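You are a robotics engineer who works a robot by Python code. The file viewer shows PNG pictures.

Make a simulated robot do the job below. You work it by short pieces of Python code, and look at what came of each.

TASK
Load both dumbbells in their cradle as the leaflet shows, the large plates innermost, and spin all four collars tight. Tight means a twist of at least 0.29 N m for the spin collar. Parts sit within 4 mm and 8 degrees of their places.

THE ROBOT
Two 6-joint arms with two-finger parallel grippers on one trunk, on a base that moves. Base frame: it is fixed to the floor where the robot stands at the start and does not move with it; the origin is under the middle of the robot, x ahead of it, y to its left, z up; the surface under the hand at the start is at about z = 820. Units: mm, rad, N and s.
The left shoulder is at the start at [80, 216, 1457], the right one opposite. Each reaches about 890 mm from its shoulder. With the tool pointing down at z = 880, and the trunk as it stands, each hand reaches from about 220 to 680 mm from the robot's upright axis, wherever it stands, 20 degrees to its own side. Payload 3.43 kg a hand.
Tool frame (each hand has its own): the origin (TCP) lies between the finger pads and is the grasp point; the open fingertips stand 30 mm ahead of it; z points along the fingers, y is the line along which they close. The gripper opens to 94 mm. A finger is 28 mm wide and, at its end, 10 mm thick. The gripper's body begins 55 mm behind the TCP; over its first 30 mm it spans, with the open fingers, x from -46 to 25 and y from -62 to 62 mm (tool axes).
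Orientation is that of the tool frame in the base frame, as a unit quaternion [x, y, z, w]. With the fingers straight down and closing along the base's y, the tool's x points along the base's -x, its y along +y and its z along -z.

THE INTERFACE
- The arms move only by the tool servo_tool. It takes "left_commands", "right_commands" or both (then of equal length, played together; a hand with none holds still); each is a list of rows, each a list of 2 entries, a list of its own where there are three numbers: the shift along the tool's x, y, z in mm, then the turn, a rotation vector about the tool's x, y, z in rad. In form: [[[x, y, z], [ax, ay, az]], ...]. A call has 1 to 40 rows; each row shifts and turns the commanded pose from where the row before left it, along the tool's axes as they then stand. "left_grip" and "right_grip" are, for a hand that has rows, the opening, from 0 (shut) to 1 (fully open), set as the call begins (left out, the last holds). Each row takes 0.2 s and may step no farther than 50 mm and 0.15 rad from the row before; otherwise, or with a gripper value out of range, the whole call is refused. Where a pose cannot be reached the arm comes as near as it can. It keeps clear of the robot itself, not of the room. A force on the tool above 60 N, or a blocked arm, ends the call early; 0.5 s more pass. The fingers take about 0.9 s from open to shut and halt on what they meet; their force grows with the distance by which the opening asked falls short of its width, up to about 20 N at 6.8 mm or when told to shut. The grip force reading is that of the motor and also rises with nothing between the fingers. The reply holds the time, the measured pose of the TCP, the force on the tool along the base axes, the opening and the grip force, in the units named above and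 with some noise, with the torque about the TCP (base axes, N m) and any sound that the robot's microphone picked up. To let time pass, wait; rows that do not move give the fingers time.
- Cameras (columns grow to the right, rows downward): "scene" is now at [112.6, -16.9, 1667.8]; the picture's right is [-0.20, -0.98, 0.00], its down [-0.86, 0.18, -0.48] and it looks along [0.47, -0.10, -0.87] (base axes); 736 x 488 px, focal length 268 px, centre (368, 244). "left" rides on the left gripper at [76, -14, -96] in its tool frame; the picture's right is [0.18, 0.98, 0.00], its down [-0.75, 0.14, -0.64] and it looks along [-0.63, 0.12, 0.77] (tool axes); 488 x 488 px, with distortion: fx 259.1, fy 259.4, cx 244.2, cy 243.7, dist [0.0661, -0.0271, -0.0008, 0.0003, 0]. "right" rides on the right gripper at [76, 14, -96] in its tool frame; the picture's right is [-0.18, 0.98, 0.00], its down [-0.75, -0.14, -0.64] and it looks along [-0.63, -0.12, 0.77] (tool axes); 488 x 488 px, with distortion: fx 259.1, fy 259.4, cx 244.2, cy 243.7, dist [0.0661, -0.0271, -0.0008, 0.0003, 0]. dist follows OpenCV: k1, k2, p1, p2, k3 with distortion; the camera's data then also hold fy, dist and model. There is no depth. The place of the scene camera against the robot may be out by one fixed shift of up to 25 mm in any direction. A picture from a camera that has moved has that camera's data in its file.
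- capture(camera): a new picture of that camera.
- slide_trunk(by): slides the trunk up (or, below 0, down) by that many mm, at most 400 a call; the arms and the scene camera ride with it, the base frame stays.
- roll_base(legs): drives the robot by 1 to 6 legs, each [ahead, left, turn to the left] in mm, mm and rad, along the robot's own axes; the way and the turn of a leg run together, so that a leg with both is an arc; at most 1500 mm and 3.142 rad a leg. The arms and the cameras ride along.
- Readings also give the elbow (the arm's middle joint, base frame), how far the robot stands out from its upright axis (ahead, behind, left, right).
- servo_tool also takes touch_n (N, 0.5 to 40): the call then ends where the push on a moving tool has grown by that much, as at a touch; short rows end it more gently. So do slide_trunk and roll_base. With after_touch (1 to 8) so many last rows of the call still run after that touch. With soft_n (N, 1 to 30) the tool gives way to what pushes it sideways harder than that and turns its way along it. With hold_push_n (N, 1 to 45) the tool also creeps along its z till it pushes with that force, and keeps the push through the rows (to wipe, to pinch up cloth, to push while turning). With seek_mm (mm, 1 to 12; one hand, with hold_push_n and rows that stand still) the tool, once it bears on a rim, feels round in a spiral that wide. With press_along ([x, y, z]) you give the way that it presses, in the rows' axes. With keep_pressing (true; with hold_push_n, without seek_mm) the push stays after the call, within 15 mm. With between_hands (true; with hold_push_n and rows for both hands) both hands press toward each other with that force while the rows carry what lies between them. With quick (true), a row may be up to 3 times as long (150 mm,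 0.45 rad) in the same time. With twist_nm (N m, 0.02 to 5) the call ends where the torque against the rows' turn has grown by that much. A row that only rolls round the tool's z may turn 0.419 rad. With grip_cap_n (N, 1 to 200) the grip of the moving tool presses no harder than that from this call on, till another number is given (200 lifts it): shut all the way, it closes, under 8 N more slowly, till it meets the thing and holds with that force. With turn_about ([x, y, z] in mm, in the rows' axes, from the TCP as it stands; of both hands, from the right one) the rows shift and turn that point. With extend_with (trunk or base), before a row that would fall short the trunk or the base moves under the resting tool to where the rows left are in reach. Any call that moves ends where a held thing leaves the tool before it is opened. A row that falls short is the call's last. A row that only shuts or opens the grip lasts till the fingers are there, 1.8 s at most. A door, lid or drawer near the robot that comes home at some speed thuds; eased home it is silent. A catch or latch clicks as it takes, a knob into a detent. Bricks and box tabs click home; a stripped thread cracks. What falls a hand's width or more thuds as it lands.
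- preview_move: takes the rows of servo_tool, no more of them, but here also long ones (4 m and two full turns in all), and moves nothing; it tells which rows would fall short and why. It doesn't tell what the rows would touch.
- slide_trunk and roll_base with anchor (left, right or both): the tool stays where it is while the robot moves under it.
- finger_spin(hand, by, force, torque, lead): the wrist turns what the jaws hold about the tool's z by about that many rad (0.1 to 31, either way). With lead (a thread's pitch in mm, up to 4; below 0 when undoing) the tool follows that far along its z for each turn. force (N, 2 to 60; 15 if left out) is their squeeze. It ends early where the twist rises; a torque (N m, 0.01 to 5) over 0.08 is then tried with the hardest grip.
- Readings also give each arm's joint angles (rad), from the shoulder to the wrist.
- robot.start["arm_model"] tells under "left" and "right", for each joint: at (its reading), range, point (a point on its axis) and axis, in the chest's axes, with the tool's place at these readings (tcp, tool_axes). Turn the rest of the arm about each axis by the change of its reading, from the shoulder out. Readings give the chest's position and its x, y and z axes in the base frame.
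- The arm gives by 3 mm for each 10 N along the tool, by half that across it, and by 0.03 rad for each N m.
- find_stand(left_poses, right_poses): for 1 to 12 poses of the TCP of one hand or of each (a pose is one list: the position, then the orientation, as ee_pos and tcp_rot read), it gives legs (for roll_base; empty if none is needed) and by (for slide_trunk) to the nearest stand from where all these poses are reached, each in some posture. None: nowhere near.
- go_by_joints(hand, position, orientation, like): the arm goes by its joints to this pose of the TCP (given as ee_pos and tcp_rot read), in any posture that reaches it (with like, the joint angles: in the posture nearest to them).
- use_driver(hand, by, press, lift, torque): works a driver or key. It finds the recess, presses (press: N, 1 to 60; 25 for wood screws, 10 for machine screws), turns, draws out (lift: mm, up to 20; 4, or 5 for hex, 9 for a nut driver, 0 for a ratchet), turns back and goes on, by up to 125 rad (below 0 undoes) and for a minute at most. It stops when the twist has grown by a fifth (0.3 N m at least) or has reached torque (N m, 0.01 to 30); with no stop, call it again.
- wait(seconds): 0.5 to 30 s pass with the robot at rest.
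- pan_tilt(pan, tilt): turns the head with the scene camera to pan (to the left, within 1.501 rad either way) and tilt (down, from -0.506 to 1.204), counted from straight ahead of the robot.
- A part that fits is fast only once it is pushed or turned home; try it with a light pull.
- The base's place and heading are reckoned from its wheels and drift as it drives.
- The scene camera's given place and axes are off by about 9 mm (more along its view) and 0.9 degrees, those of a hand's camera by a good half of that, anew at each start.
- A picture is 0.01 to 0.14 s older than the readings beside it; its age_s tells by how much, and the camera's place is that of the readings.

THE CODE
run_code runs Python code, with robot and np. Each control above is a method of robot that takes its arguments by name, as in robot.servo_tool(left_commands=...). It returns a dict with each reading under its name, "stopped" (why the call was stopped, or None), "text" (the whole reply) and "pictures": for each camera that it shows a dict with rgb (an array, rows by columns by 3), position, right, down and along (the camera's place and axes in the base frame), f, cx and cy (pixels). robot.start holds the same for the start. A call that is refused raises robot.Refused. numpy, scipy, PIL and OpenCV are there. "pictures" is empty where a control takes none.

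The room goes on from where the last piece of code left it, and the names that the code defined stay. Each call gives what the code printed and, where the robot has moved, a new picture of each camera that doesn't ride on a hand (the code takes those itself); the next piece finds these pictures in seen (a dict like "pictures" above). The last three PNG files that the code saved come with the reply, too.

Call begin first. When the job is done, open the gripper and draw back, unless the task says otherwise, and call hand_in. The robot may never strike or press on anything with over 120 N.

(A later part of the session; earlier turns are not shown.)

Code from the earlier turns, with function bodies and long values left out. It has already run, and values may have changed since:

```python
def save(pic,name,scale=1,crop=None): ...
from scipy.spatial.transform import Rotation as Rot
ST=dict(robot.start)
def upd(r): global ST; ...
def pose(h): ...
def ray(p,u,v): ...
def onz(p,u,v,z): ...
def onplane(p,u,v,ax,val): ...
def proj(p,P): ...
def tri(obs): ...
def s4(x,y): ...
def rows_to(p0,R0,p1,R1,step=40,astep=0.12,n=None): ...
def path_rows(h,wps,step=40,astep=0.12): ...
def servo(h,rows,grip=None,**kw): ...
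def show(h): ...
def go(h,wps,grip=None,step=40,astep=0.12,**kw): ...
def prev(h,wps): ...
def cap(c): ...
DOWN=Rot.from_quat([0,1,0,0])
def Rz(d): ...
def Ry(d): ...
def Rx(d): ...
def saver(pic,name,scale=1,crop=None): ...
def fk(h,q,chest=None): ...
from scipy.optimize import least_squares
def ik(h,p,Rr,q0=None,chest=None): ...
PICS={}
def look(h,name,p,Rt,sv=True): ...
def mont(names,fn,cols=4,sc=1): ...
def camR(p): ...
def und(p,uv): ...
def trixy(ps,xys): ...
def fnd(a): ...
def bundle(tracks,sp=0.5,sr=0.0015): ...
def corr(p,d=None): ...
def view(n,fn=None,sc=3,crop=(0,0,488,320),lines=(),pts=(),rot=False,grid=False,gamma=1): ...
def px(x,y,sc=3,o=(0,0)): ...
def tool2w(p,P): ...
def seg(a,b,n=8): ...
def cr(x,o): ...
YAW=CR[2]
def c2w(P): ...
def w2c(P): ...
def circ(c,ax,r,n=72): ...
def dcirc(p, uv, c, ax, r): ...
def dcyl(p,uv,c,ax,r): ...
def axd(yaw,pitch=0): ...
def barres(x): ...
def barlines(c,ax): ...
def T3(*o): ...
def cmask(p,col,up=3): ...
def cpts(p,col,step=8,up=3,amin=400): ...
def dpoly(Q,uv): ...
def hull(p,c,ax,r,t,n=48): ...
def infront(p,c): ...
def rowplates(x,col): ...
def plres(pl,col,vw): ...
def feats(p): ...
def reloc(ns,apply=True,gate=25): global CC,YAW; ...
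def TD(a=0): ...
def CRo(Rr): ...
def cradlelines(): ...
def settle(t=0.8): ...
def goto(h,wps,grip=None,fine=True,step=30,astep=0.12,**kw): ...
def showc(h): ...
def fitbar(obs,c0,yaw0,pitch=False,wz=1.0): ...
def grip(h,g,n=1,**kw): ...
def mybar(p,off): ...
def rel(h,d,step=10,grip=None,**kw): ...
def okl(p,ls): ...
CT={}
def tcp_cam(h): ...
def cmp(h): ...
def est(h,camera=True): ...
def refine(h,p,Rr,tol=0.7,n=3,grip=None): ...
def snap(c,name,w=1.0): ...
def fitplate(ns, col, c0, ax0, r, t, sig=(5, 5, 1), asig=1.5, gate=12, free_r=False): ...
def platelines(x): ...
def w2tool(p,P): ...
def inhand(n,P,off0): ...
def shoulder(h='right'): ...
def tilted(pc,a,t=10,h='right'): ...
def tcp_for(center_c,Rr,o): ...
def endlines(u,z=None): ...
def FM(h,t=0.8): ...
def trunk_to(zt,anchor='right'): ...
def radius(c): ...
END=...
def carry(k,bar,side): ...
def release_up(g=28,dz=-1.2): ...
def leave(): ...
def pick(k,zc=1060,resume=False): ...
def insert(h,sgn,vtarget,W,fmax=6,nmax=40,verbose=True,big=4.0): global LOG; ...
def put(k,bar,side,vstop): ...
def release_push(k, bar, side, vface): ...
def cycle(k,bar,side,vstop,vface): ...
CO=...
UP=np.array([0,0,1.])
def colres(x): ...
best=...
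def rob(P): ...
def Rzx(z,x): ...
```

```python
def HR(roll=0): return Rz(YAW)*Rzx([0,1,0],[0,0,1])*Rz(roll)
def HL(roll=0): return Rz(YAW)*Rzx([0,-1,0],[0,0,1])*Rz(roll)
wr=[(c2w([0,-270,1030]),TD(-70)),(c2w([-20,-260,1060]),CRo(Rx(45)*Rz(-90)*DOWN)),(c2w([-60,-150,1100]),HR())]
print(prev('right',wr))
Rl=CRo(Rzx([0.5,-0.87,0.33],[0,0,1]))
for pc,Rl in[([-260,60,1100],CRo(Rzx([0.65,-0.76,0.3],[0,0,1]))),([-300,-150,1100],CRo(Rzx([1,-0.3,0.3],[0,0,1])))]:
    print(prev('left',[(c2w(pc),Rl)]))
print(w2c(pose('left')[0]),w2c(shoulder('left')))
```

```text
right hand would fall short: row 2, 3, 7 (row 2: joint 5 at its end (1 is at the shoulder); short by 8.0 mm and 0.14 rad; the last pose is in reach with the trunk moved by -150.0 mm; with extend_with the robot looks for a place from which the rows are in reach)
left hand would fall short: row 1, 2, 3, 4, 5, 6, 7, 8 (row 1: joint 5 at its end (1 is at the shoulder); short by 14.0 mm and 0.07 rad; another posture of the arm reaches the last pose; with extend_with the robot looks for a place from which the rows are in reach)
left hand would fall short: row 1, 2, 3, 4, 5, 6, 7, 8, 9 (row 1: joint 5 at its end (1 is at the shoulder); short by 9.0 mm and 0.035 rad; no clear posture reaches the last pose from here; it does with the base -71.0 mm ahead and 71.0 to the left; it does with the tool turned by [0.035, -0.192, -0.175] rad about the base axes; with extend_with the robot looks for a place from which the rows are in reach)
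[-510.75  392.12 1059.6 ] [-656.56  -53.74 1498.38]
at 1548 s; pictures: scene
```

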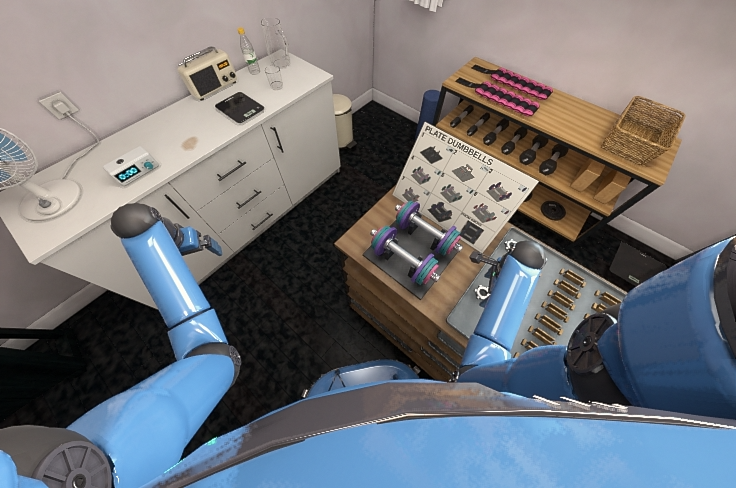

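```python
def chest_at(T):
    c=np.array(ST['chest position'],float);c[2]=T;return c
for T in(1500,1420,1350,1280):
    for u in(-70,70):
        for z in(904,1000):
            q,e=ik('right',c2w([u,-145,z]),HR(),[0.8,0.2,0,1.2,-1.5,-1.5,1.0],chest_at(T));q2,e2=ik('right',c2w([u,-145,z]),HR(),[0.8,0.2,0,1.2,1.5,-1.5,0.0],chest_at(T))
            if e2<e:q,e=q2,e2
            print(T,u,z,q,round(e,1),'elbow',w2c(fk('right',q,chest_at(T))[2][3]))
```

```text
1500 -70 904 [ 1.   -0.01  0.    0.88  1.5  -1.65  0.87] 0.0 elbow [-287.28 -326.93 1137.42]
1500 -70 1000 [ 1.   -0.2   0.    1.44  1.54 -1.67  1.24] 0.0 elbow [-356.9  -319.49 1137.82]
1500 70 904 [ 0.96  0.48  0.    0.22  1.51 -1.54  0.7 ] 20.2 elbow [-120.77 -337.09 1195.56]
1500 70 1000 [ 0.96  0.21  0.    0.98  1.55 -1.63  1.19] 0.0 elbow [-210.13 -330.96 1152.98]
1420 -70 904 [ 1.   -0.18  0.    1.37  1.53 -1.67  1.19] 0.0 elbow [-349.13 -320.32 1057.11]
1420 -70 1000 [ 1.   -0.27  0.    1.77  1.56 -1.68  1.49] 0.0 elbow [-382.07 -316.81 1061.31]
1420 70 904 [ 0.96  0.24  0.    0.88  1.54 -1.63  1.11] 0.0 elbow [-198.3  -331.77 1076.97]
1420 70 1000 [ 0.96  0.11  0.    1.37  1.56 -1.64  1.48] 0.0 elbow [-242.5  -328.74 1064.31]
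1350 -70 904 [ 1.   -0.26  0.    1.67  1.55 -1.68  1.41] 0.0 elbow [-376.16 -317.44  990.33]
1350 -70 1000 [ 1.   -0.29  0.    2.    1.59 -1.68  1.71] 0.0 elbow [-387.88 -316.19  992.38]
1350 70 904 [ 0.96  0.13  0.    1.26  1.56 -1.64  1.39] 0.0 elbow [-235.56 -329.21  995.9 ]
1350 70 1000 [ 0.96  0.1   0.    1.61  1.58 -1.64  1.71] 0.0 elbow [-248.95 -328.29  992.96]
1280 -70 904 [ 1.   -0.29  0.    1.92  1.58 -1.68  1.63] 0.0 elbow [-387.45 -316.24  922.29]
1280 -70 1000 [ 1.   -0.26  0.    2.2   1.61 -1.67  1.94] 0.0 elbow [-378.03 -317.24  920.63]
1280 70 904 [ 0.96  0.1   0.    1.53  1.57 -1.64  1.63] 0.0 elbow [-248.46 -328.33  923.06]
1280 70 1000 [ 0.96  0.12  0.    1.8   1.59 -1.63  1.92] 0.0 elbow [-240.1  -328.9   924.85]
at 1548 s; pictures: none, as the robot has not moved
```

```python
def jpath(h,p,Rr,seed=None,dq=0.09):
    q0=np.array(ST[h+'_joint angles'],float);q1,e=ik(h,p,Rr,q0 if seed is None else seed)
    assert e<1,('no ik',q1,e)
    n=max(2,int(np.ceil(np.abs(q1-q0).max()/dq)));w=[]
    for i in range(1,n+1):
        a,b,_=fk(h,q0+(q1-q0)*i/n);w.append((a,b))
    w[-1]=(np.array(p,float),Rr)
    return w,q1
def jrows(h,w):
    return path_rows(h,w,45,0.14)
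def jgo(h,p,Rr,seed=None,grip=None,dry=False,fine=False,zmin=None):
    w,q1=jpath(h,p,Rr,seed);rows=jrows(h,w)
    C=np.array([w2c(a+b.apply([0,0,30])) for a,b in w])
    t=robot.preview_move(**{h+'_commands':rows[:40]})['text']
    if dry or 'every row' not in t:
        print(h,len(rows),q1,t,'tips min',C.min(0),'max',C.max(0))
        assert dry;return
    if zmin: assert C[:,2].min()>zmin,C
    for i in range(0,len(rows),40):
        r=servo(h,rows[i:i+40],grip);assert not r['stopped']
    if fine:refine(h,np.array(p),Rr)
goto('right',[(c2w([0,-270,1020]),TD(-70))],fine=False)
jgo('right',c2w([-40,-200,1100]),HR(),[1,0,0,1.5,1.5,-1.6,1.3],dry=True)
Rl=CRo(Rzx([0.35,-0.9,0.3],[0,0,1]))
for pc in([-120,-30,1080],[-160,-20,1080]):
    jgo('left',c2w(pc),Rl,[0,0.3,0,1.4,-1.5,-1.5,-1.3],dry=True)
```

```text
right 18 [ 1.18 -0.17  0.    1.75  1.57 -1.86  1.58] every row is in reach tips min [ -46.78 -261.22  976.56] max [  -5.61 -160.37 1100.  ]
Traceback (most recent call last):
  File "code61", line 27, in <module>
    jgo('left',c2w(pc),Rl,[0,0.3,0,1.4,-1.5,-1.5,-1.3],dry=True)
    ~~~^^^^^^^^^^^^^^^^^^^^^^^^^^^^^^^^^^^^^^^^^^^^^^^^^^^^^^^^^
  File "code61", line 13, in jgo
    w,q1=jpath(h,p,Rr,seed);rows=jrows(h,w)
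         ~~~~~^^^^^^^^^^^^^
  File "code61", line 4, in jpath
    assert e<1,('no ik',q1,e)
           ^^^
AssertionError: ('no ik', array([-0.48,  0.71,  0.  ,  0.22,  1.78, -1.75,  0.96]), np.float64(10.655856066323787))
at 1549 s; pictures: scene
```

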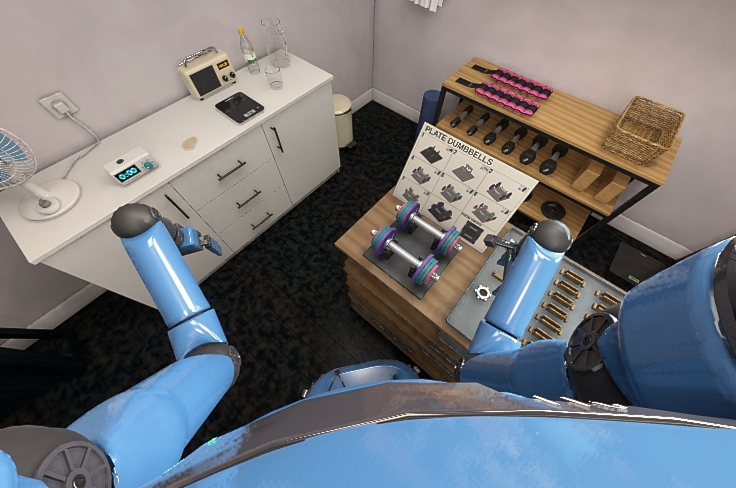

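```python
dz_=np.array([-0.3,0.954,0]);Rr_=CRo(Rzx(dz_,[0,0,1]));pr_=np.array([-110,-130,1130.])
jgo('right',c2w(pr_),Rr_,[1,0,0,1.5,1.5,-1.6,1.3],dry=True)
Rl=CRo(Rzx(-dz_+[0,0,0.3],[0,0,1]));camp=c2w(pr_+dz_*240);pl_=camp-Rl.apply(CT['left'][0]);print(w2c(pl_))
jgo('left',pl_,Rl,[0,0.3,0,1.4,1.5,-1.5,1.0],dry=True)
```

```text
right 18 [ 0.9  -0.23  0.    1.9   1.6  -1.88  1.67] right hand would fall short: row 17, 18 (row 17: the arm would meet the robot's body; short by 3.0 mm and 0.017 rad; the last pose is in reach with the trunk moved by -100.0 mm; with extend_with the robot looks for a place from which the rows are in reach) tips min [-119.   -256.22  982.34] max [  -7.52 -100.2  1130.  ]
[-160.53  -14.69 1084.95]
left 19 [-0.42  0.63  0.    0.37  1.73 -1.87  1.05] every row is in reach tips min [-471.79  -42.11  982.95] max [-151.91  381.84 1093.57]
at 1549 s; pictures: scene
```

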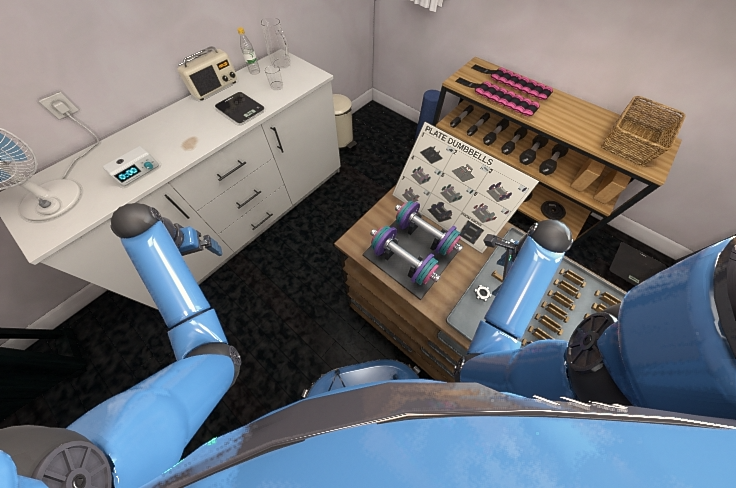

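```python
dz_=np.array([-0.42,0.9075,0]);Rr_=CRo(Rzx(dz_,[0,0,1]));pr_=np.array([-105,-120,1130.])
jgo('right',c2w(pr_),Rr_,[1,0,0,1.5,1.5,-1.6,1.3],grip=62/94)
Rl=CRo(Rzx(-dz_+[0,0,0.3],[0,0,1]));camp=c2w(pr_+dz_*235);pl_=camp-Rl.apply(CT['left'][0])
jgo('left',pl_,Rl,[0,0.3,0,1.4,1.5,-1.5,1.0])
p=snap('left','h0');t,Rr=est('right')
def box(z,x0=-46,x1=25,y=62): return t+Rr.apply(np.array([[x0,-y,z],[x0,y,z],[x1,y,z],[x1,-y,z],[x0,-y,z]]))
view('h0','h0.png',sc=5,crop=(110,0,400,250),lines=[box(-55),circ(t+Rr.apply([0,0,-85]),Rr.apply([0,0,1]),62)],gamma=0.8)
showc('left');showc('right')
```

```text
left c [-168.77  -17.13 1084.2 ] x [-0.12  0.26  0.96] z [ 0.41 -0.87  0.28] F [ 0.1 -0.1 -0.2] M [-0.01  0.02 -0.02] gap 94.1 gf 0.1 q [-0.41  0.41  0.    0.78  1.82 -1.73  1.21] trunk 1498.2
right c [-105.03 -119.1  1129.3 ] x [-0. -0.  1.] z [-0.41  0.91  0.  ] F [ 1.6  0.3 -0.5] M [ 0.05  0.03 -0.01] gap 61.8 gf 0.1 q [ 0.83 -0.16  0.    1.82  1.61 -1.94  1.67] trunk 1498.2
at 1558 s; pictures: scene, h0.png
```

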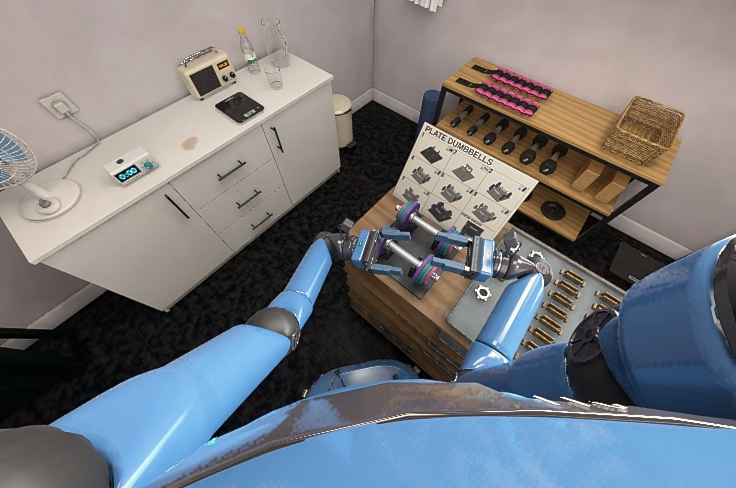

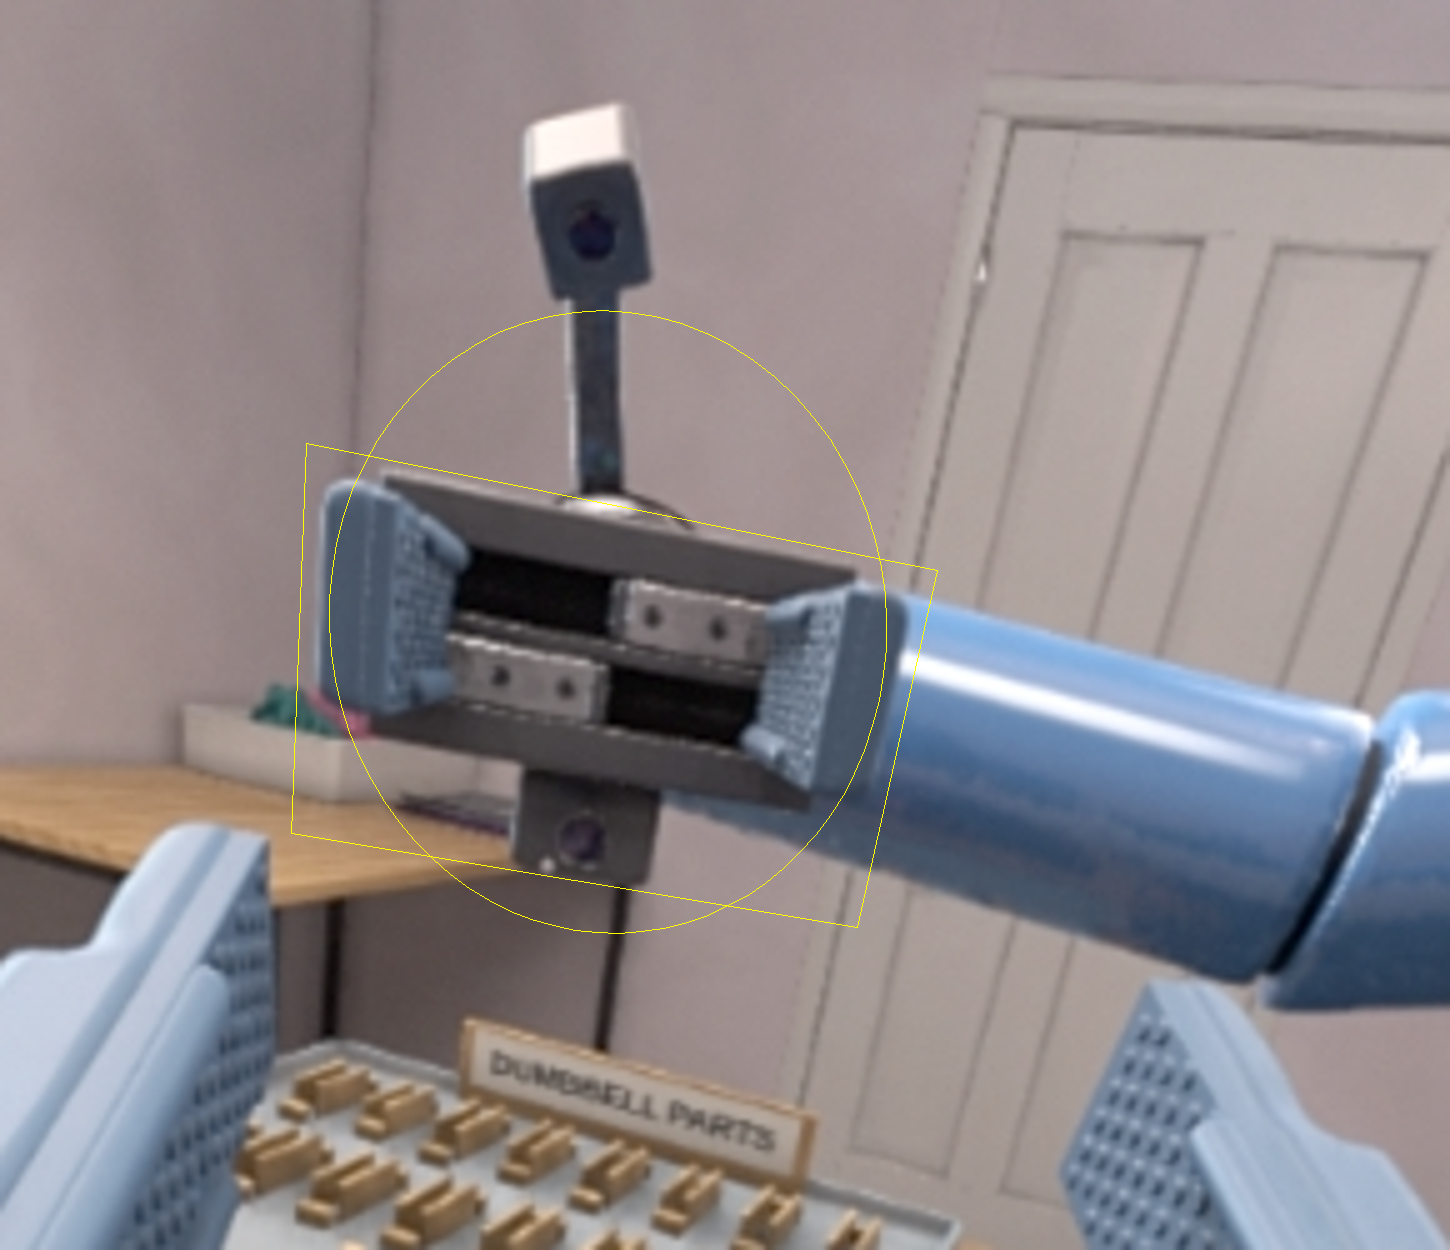

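```python
jgo('left',c2w([-270,150,1030]),CRo(Rz(0)*DOWN),[0,0.3,0,1.4,0,-1.7,0],zmin=970)
jgo('right',c2w([10,-275,1030]),TD(-70),[0.7,0,0,1.8,0,-1.8,1.3],grip=72/94,zmin=960)
goto('right',[(c2w([20.2,-275.2,885]),TD(-70))]);showc('right')
def collines(c,ang,ax=UP,top=0):
    c=np.array(c);ls=[circ(c,ax,12.84),circ(c,ax,22.1)]
    return ls
p=snap('right','n2',0)
cc_=c2w([20.2,-275.2,842.8])
view('n2','n2.png',lines=collines(cc_,0),pts=[cc_+24.8*axd(YAW-10+60*j)-[0,0,2] for j in range(6)])
```

```text
right c [  20.38 -275.19  885.3 ] x [-0.34  0.94  0.  ] z [-0.01  0.   -1.  ] F [-0.3 -0.5  0.1] M [ 0.02 -0.01  0.  ] gap 71.9 gf 0.1 q [ 0.75 -0.03  0.    1.57  0.   -1.55  1.36] trunk 1498.2
at 1573 s; pictures: scene, n2.png
```

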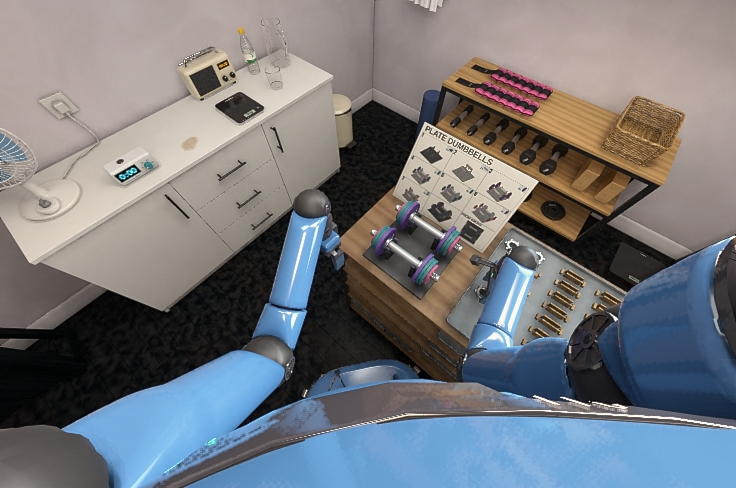

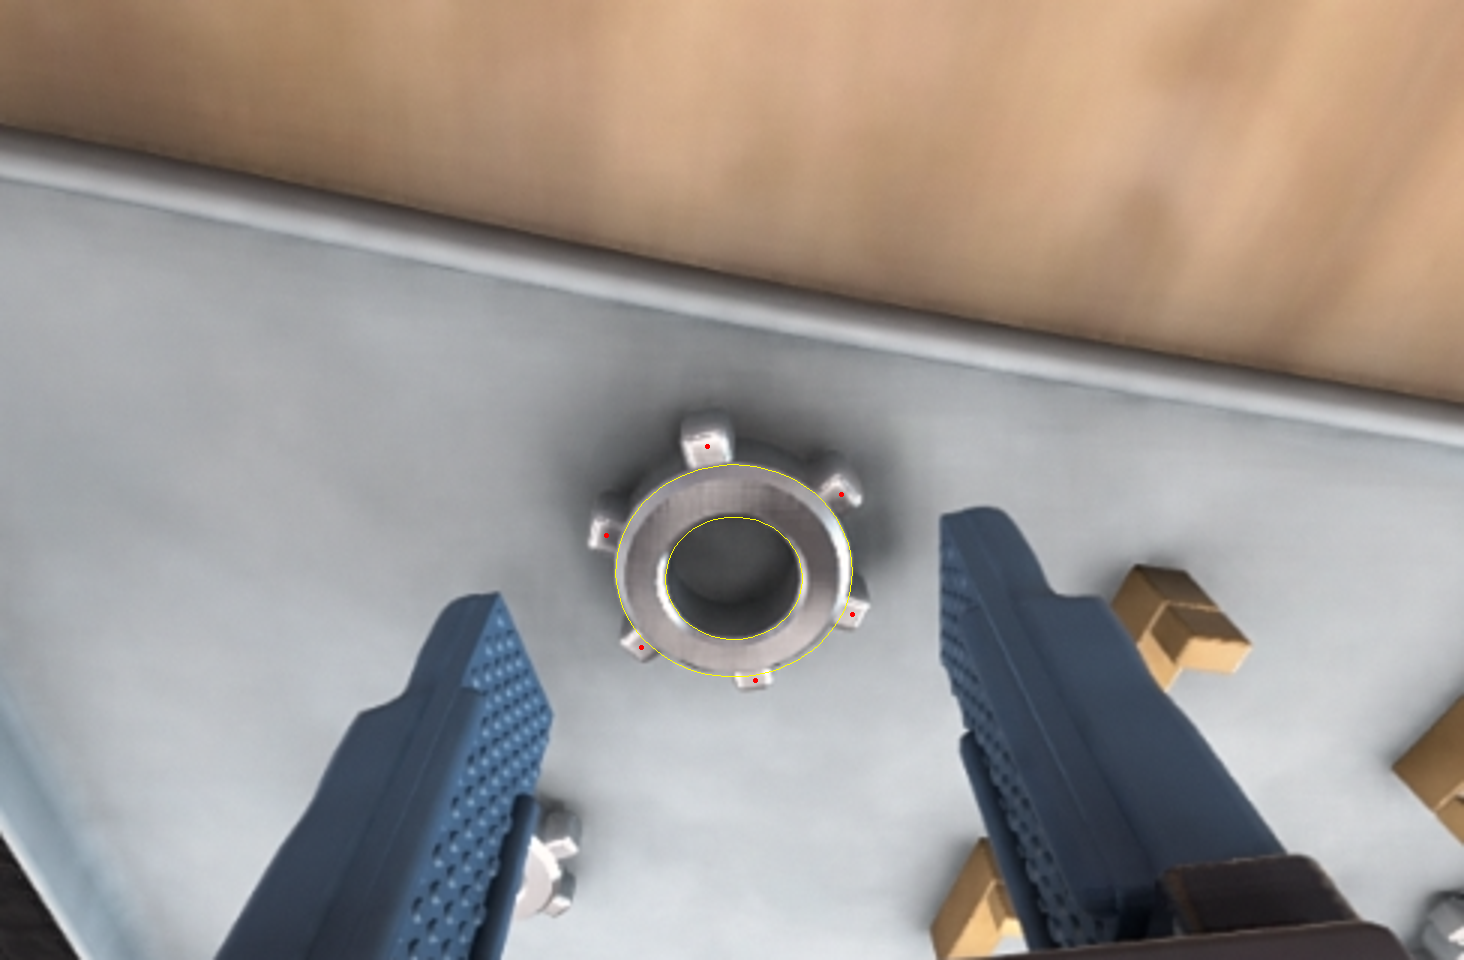

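```python
def grab_collar(h):
    rel(h,[0,0,-20],5,touch_n=4)
    r=rel(h,[0,0,-12],1,touch_n=3);settle(0.5);print('floor touch',w2c(est(h)[0]),r['stopped'] is not None,ST[h+'_force'])
    rel(h,[0,0,2]);settle(0.5)
    grip(h,0);settle(0.8);showc(h)
    rel(h,[0,0,30],8)
grab_collar('right')
p=snap('right','n3');showc('right')
ax=p['tcp'][1].apply([0,0,1])
view('n3','n3.png',sc=6,crop=(150,130,350,290),lines=collines(tool2w(p,[0,0,18]),0,ax))
```

```text
STOPPED stopped in row 12 (right hand): the force on the tool changed by as much as was asked; the commanded pose now lies on the row's line, as far along as the tool got
floor touch [  18.45 -275.88  855.13] True [-0.9, 0.6, 1.4]
right c [  20.13 -274.84  859.1 ] x [-0.34  0.94  0.  ] z [-0.01 -0.   -1.  ] F [-0.5  0.5  1.4] M [-0.01 -0.01 -0.02] gap 53.5 gf 20.4 q [ 0.75 -0.02  0.    1.48  0.   -1.47  1.36] trunk 1498.2
right c [  18.1  -274.28  887.8 ] x [-0.34  0.94  0.  ] z [-0.01 -0.   -1.  ] F [-0.5 -0.5 -0.9] M [ 0.02 -0.01  0.02] gap 53.5 gf 19.8 q [ 0.75 -0.03  0.    1.59  0.   -1.56  1.36] trunk 1498.2
at 1583 s; pictures: scene, n3.png
```

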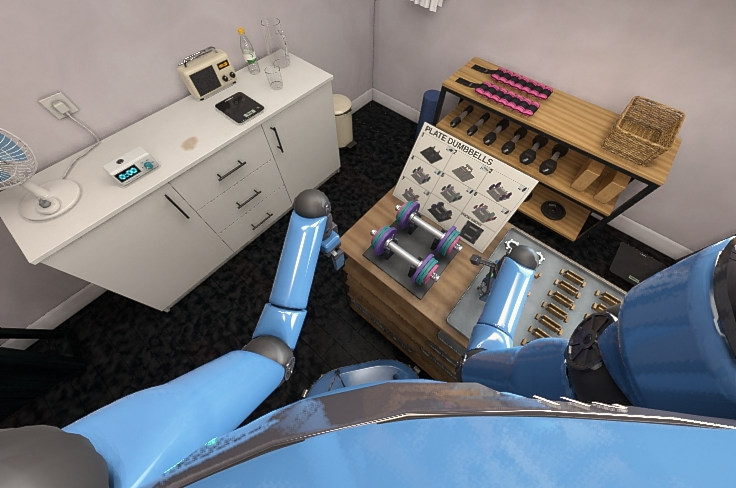

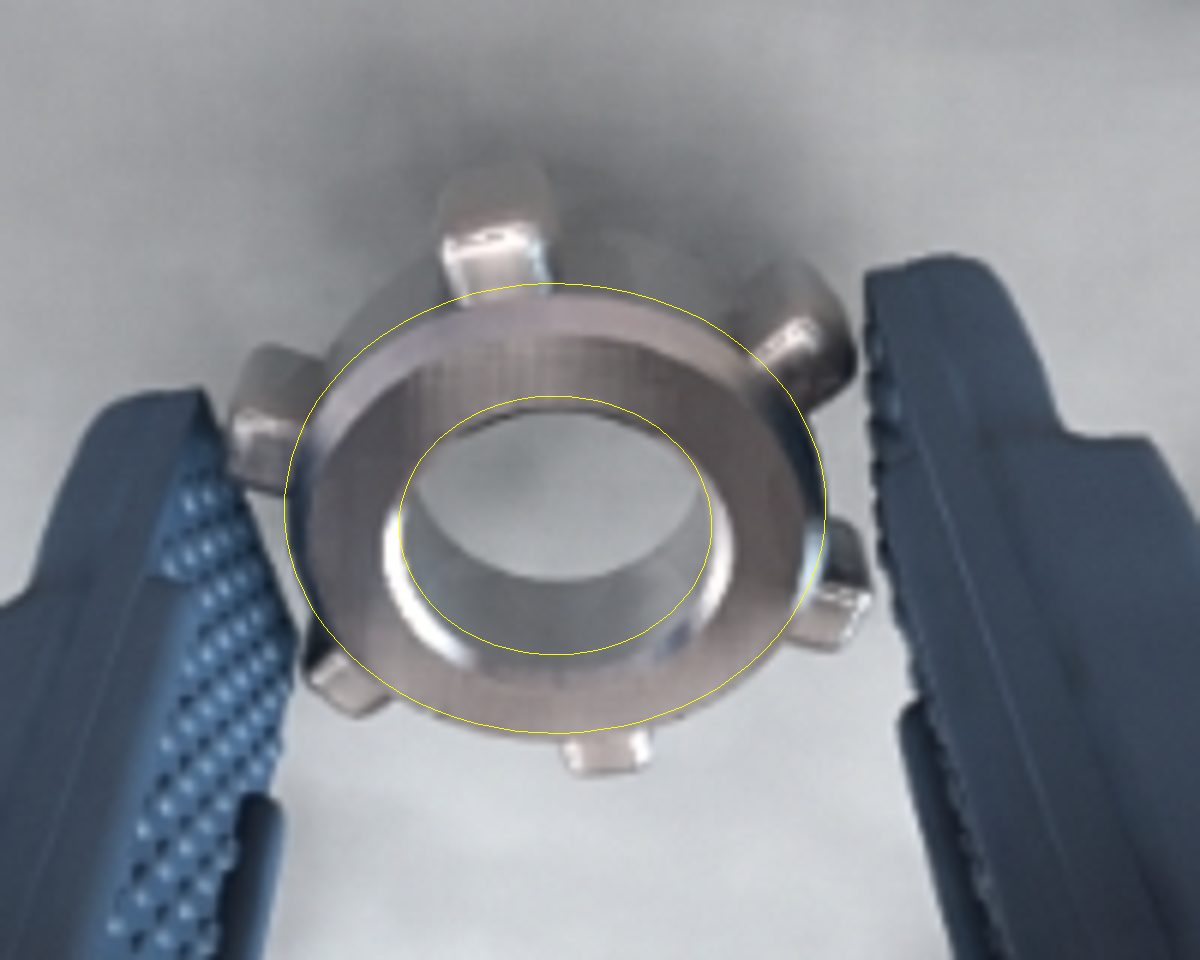

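```python
def fitlugs(n,pts,sc,o,z0=17.7):
    p=PICS[n];uv=np.array([px(a,b,sc,o) for a,b in pts])
    def f(x):
        Q=proj(p,[tool2w(p,[x[0]+24.83*np.cos(np.radians(x[3]+60*j)),x[1]+24.83*np.sin(np.radians(x[3]+60*j)),x[2]]) for j in range(6)])
        return np.r_[np.concatenate([(Q-q)[np.linalg.norm(Q-q,axis=1).argmin()] for q in uv]),(x[2]-z0)*0.7]
    s=least_squares(f,[0,0,z0,0]);print('lugs',s.x,s.fun.std());return s.x
fitlugs('n3',[(498,268),(795,360),(830,618),(607,752),(348,683),(262,450)],6,(150,130))
goto('right',[(c2w([10,-275,1000]),TD(-70))],fine=False)
jgo('right',c2w([-40,-215,1050]),HR(),[1,0,0,1.5,1.5,-1.6,1.3],zmin=940)
trunk_to(1420,None)
goto('right',[(c2w([-69.8,-200,950]),HR()),(c2w([-69.8,-180,905]),HR())],step=12,touch_n=5);showc('right')
p=snap('right','n4',0)
view('n4','n4.png',lines=collines(tool2w(p,[-0.5,0,15.7]),0,p['tcp'][1].apply([0,0,1]))+okl(p,endlines(-69.8,904)[3:]+[circ(c2w([-69.8,-112,903.3]),axd(YAW+90),35.8)]))
```

```text
lugs [-1.21 -0.13 19.15  0.08] 0.6573046151786116
right c [ -67.61 -179.06  904.4 ] x [-0.  0.  1.] z [ 0.  1. -0.] F [ 0.2  0.5 -1.6] M [-0.01 -0.01 -0.01] gap 53.5 gf 20.3 q [ 1.14 -0.17  0.    1.36  1.48 -1.79  1.18] trunk 1421.2
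at 1599 s; pictures: scene, n4.png
```

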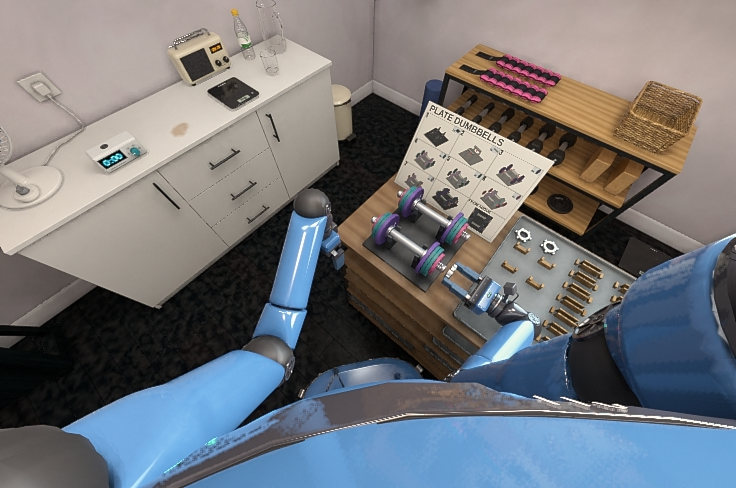

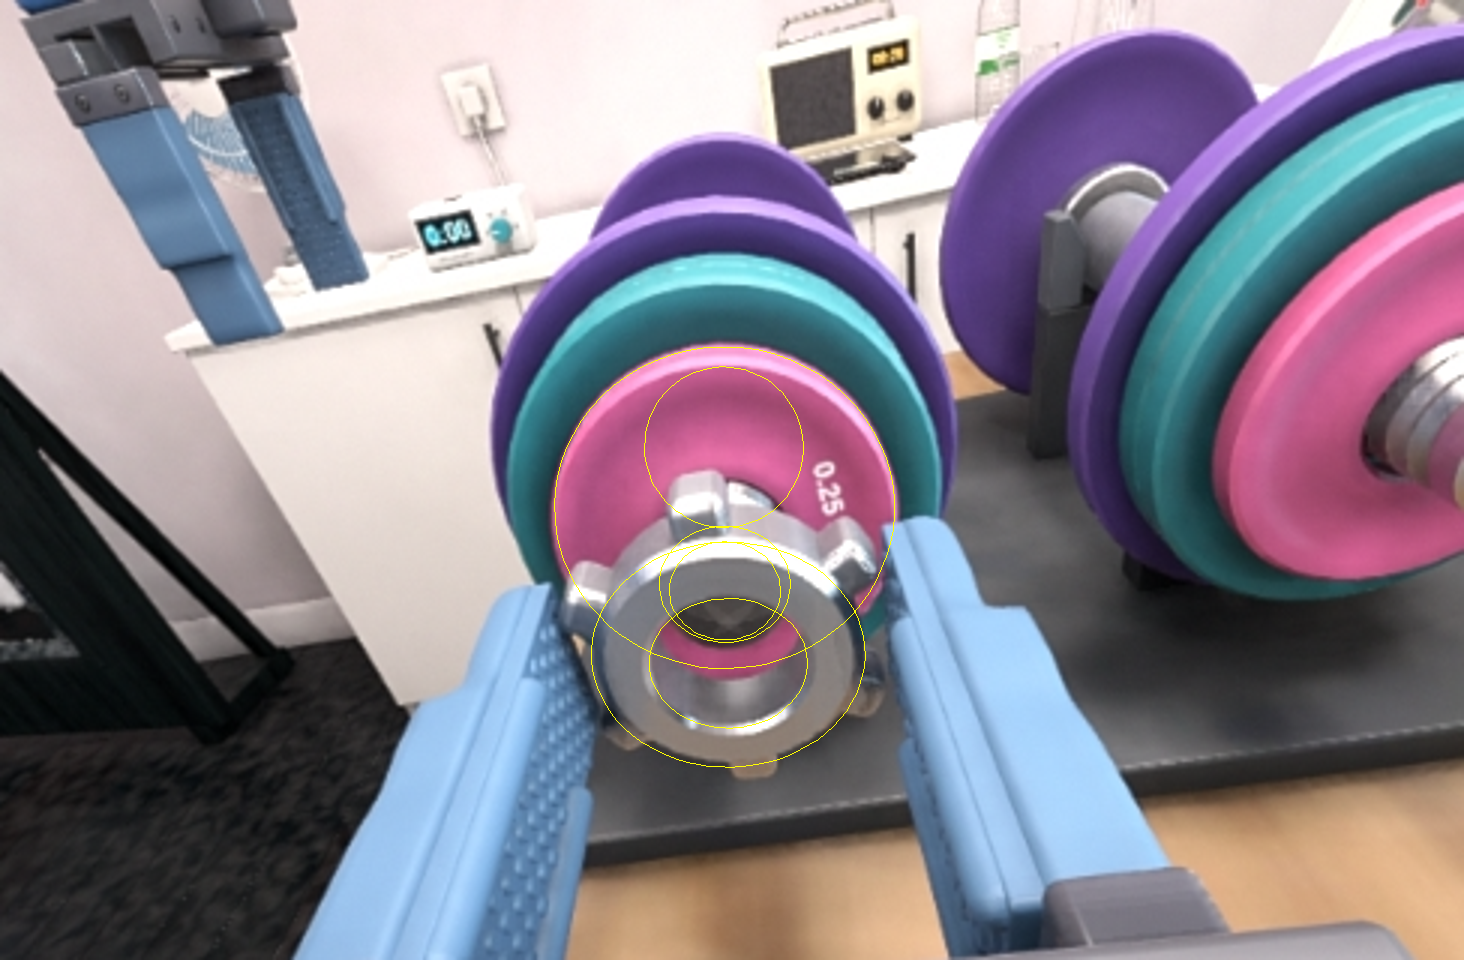

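```python
print(w2c(PICS['n4']['tcp'][0]))
rel('right',[0,6,0],2,touch_n=4)
ok=insert('right',1,-150,1.0,fmax=5,nmax=16,big=1.5,verbose=False)
print(np.array(LOG).round(1))
view(snap('right','n5',0),'n5.png',sc=5,crop=(130,100,360,290))
```

```text
[ -69.18 -179.12  905.26]
STOPPED stopped in row 2 (right hand): the force on the tool changed by as much as was asked; the commanded pose now lies on the row's line, as far along as the tool got
[[ -69.5 -175.5  905.2    0.3    0.5   -0.6]
 [ -69.2 -173.3  905.3    0.1   -0.8   -1.1]
 [ -69.1 -173.   905.6   -0.2   -0.3   -0.5]
 [ -70.2 -170.4  904.5    3.    -2.6   -5.9]
 [ -70.4 -170.3  904.3    2.2    1.4    2.1]
 [ -70.1 -170.5  904.4    3.3    2.1   -0.9]
 [ -69.9 -170.4  904.1    5.8   -1.3   -0.8]
 [ -70.  -170.4  904.1    5.7   -2.1   -0.2]
 [ -69.7 -170.6  904.4    4.6    0.5   -0.9]
 [ -69.8 -170.5  904.4    3.4    0.9   -0.4]
 [ -69.8 -170.5  904.4    4.7   -0.8   -0.5]
 [ -69.8 -170.5  904.4    3.8    0.1   -0.1]
 [ -69.6 -170.5  904.4    5.     0.6   -1.3]
 [ -69.7 -170.4  904.3    7.1    2.2    1.9]
 [ -69.8 -170.5  904.3    6.     1.7   -0.8]
 [ -69.7 -170.7  904.3    3.8    0.8    0.6]]
at 1619 s; pictures: scene, n5.png
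```

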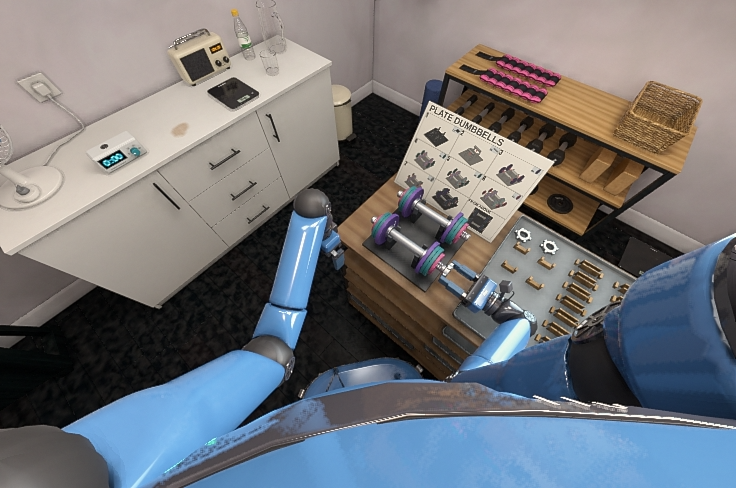

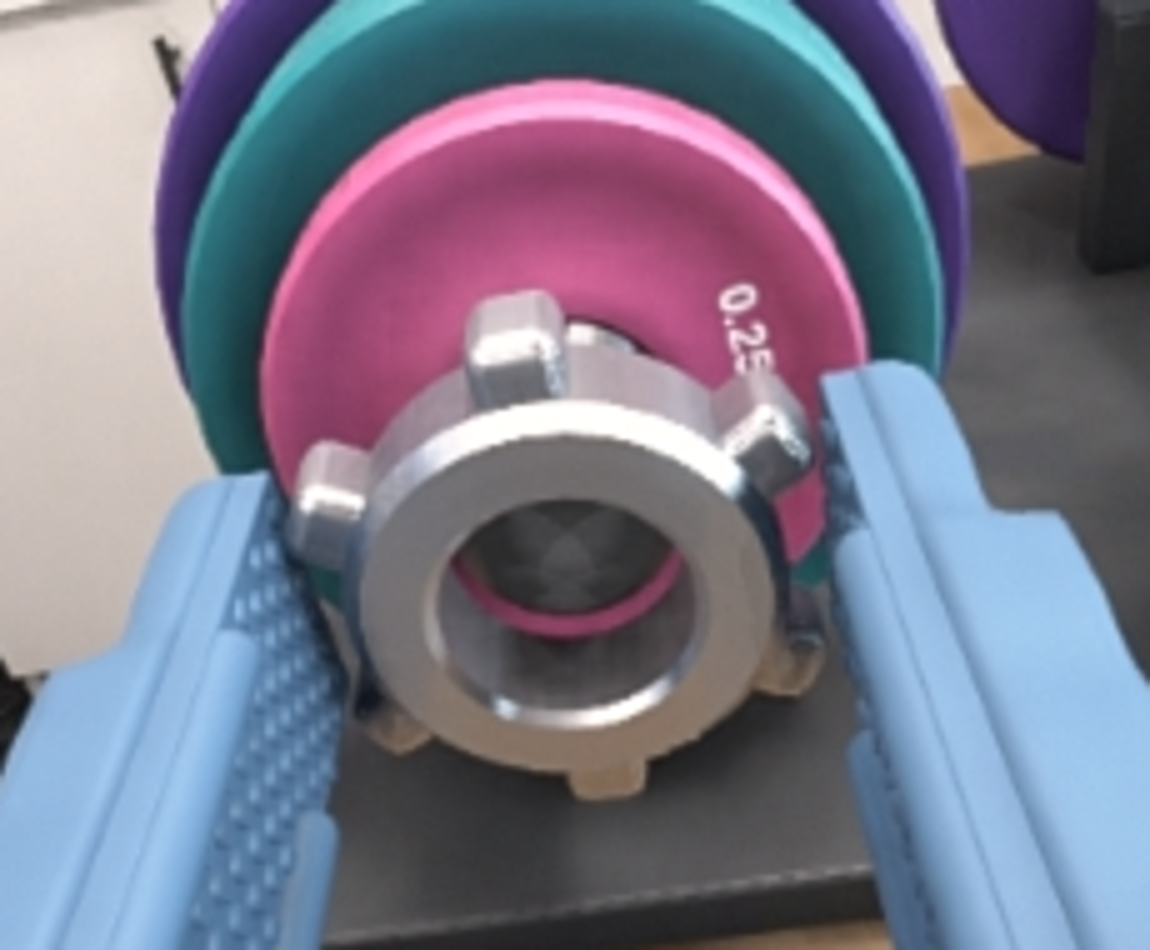

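```python
def roll_of(h):
    Rr=est(h,False)[1];R0=HR() if h=='right' else HL();return np.degrees((R0.inv()*Rr).as_rotvec()[2])
def st(h,tag=''):
    F,M=FM(h,0.6);print(tag,'p',w2c(est(h,False)[0]).round(1),'roll %.0f'%roll_of(h),'F',F.round(1),'M',M.round(2),'gap',ST[h+'_finger_gap'])
def turn(h,deg,lead=0,stepdeg=10,**kw):
    n=int(np.ceil(abs(deg)/stepdeg));return servo(h,[[[0,0,lead*deg/360/n],[0,0,np.radians(deg/n)]]]*n,**kw)
st('right')
r=turn('right',-60,hold_push_n=4,twist_nm=0.25);st('right','back');print(r['text'][:300])
for i in range(3):
    r=turn('right',45,hold_push_n=5,twist_nm=0.25);st('right','fwd')
    if r['stopped']:break
view(snap('right','n5',0),'n5.png',sc=5,crop=(130,100,360,290))
```

```text
p [ -69.9 -170.8  904.3] roll -0 F [ 1.5 -2.5 -1.7] M [-0.09  0.01  0.01] gap 53.5
STOPPED stopped in row 3 (right hand): the torque grew by the amount asked; the commanded pose is now the measured one
back p [ -69.5 -170.5  903.8] roll -6 F [0.9 1.8 1.2] M [ 0.08 -0.03 -0.06] gap 53.5
time_s: 1620.5
left_ee_pos: [228.8, 286.8, 951.8]
left_tcp_rot: [-0.083, 0.997, -0.003, -0.001]
left_force: [-0.2, -0.1, 0.0]
left_moment: [0.01, 0.02, -0.04]
left_finger_gap: 94.1
left_grip_force: 0.2
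left_joint angles: [-0.412, 0.258, 0.0, 1.672, 0.005, -1.936, -0.487]
left_elbow: [-18.8, 97.1, 10
fwd p [ -69.  -169.8  903.4] roll 38 F [ 2.6 -4.6 -1.5] M [-0.05 -0.03  0.02] gap 53.5
fwd p [ -67.8 -168.7  903.3] roll 84 F [ 1.8 -3.5 -4.4] M [-0.06 -0.06  0.02] gap 53.5
fwd p [ -68.6 -168.5  902.7] roll 105 F [ 1.9 -4.8 -0.6] M [-0.16 -0.04  0.04] gap 53.5
at 1627 s; pictures: scene, n5.png
```

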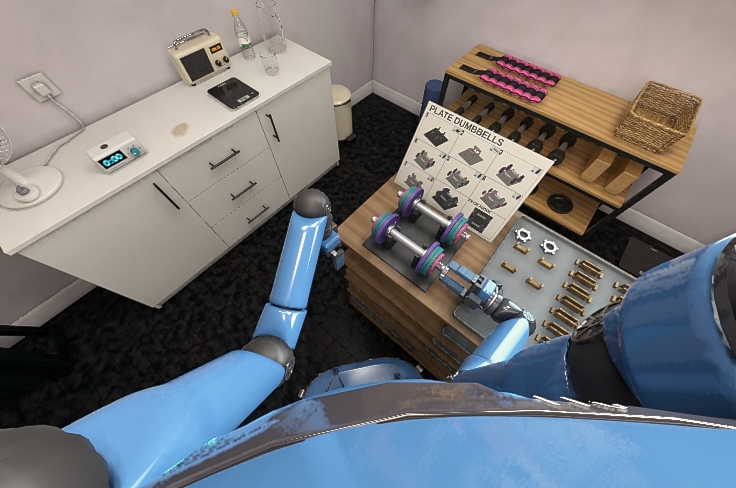

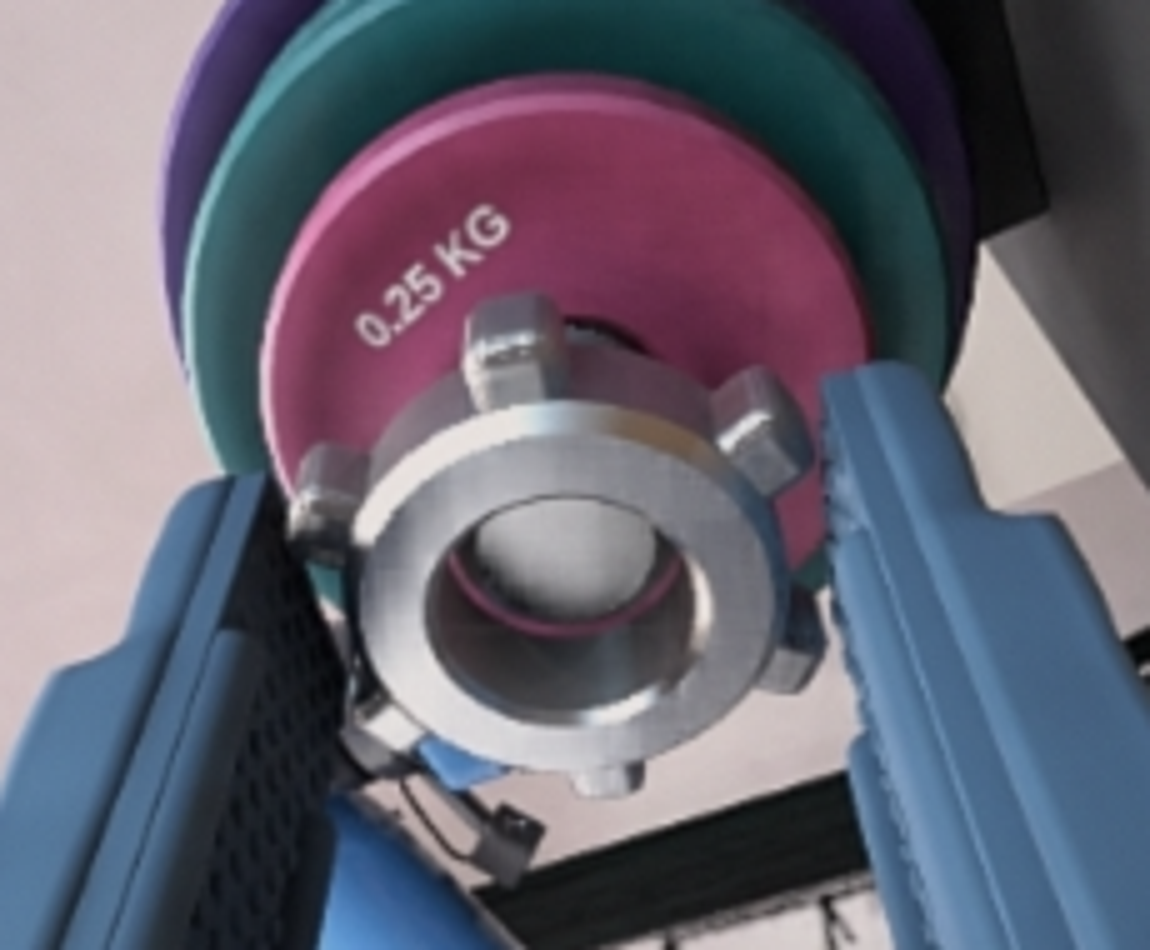

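```python
print(ST['right_joint angles'])
for i in range(3):
    servo('right',[[[0,0,-1.0],[0,0,0]]]);st('right','pull')
```

```text
[1.091, -0.173, 0.0, 1.354, 1.496, -1.747, 3.009]
pull p [ -68.9 -168.6  902.6] roll 105 F [ 1.9 -0.9 -1.5] M [ 0.07 -0.03 -0.01] gap 53.5
pull p [ -69.1 -168.4  901.6] roll 105 F [ 2.2 -0.7 -1.9] M [-0.04 -0.03 -0.04] gap 53.5
pull p [ -69.5 -168.5  901.7] roll 105 F [ 2.4  3.  -0.9] M [ 0.06 -0.02 -0.07] gap 53.5
at 1630 s; pictures: scene
```

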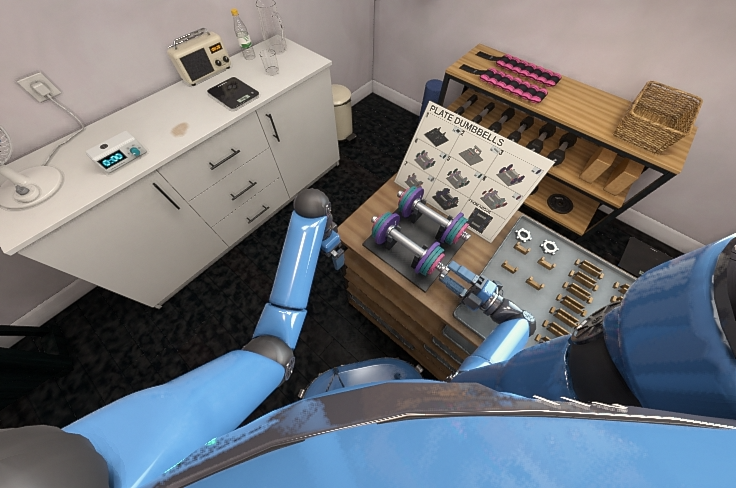

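```python
PITCH=6.35
def Hh(h,r): return HR(r) if h=='right' else HL(r)
def set_roll(h,target,pc):
    # fingers open: roll to target and centre on pc
    for k in range(4):
        p0,R0=est(h);r0=np.degrees((Hh(h,0).inv()*R0).as_rotvec()[2])
        if abs(r0-target)>20:
            turn(h,target-r0,stepdeg=20);settle(0.5);continue
        e=np.linalg.norm(p0-c2w(pc));ea=(R0.inv()*Hh(h,target)).magnitude()
        if e<0.7 and ea<0.012:break
        assert e<5,e
        servo(h,rows_to(p0,R0,c2w(pc),Hh(h,target)));settle(0.5)
def stroke(h,ax,vt,r0,r1,tw=0.2,stepdeg=10):
    grip(h,65/94);settle(0.5)
    set_roll(h,r0,[ax[0],vt,ax[1]])
    grip(h,0);st(h,' grip')
    r=turn(h,r1-r0,lead=PITCH,stepdeg=stepdeg,twist_nm=tw);st(h,' turned')
    return r
servo('right',[[[0,0,1.0],[0,0,0]]])
AXN=np.array([-69.6,903.9]);vt=-168.5
r=stroke('right',AXN,vt,-75,90);vt+=165/360*PITCH
r=stroke('right',AXN,vt,-90,90);vt+=PITCH/2
view(snap('right','n5',0),'n5.png',sc=5,crop=(130,100,360,290))
```

```text
grip p [ -69.9 -169.1  901.5] roll -75 F [-1.5 -0.9 -3.4] M [-0.03  0.06  0.  ] gap 53.8
 turned p [ -69.8 -166.3  901.9] roll 90 F [-2.2 -0.7 -3.9] M [0.01 0.04 0.04] gap 53.8
 grip p [ -69.7 -165.4  902. ] roll -89 F [-0.8  0.5 -3. ] M [0.02 0.03 0.01] gap 53.2
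 turned p [ -68.9 -162.6  902.5] roll 91 F [ 0.4 -2.4 -2.3] M [-0.12  0.05  0.01] gap 53.2
at 1654 s; pictures: scene, n5.png
```

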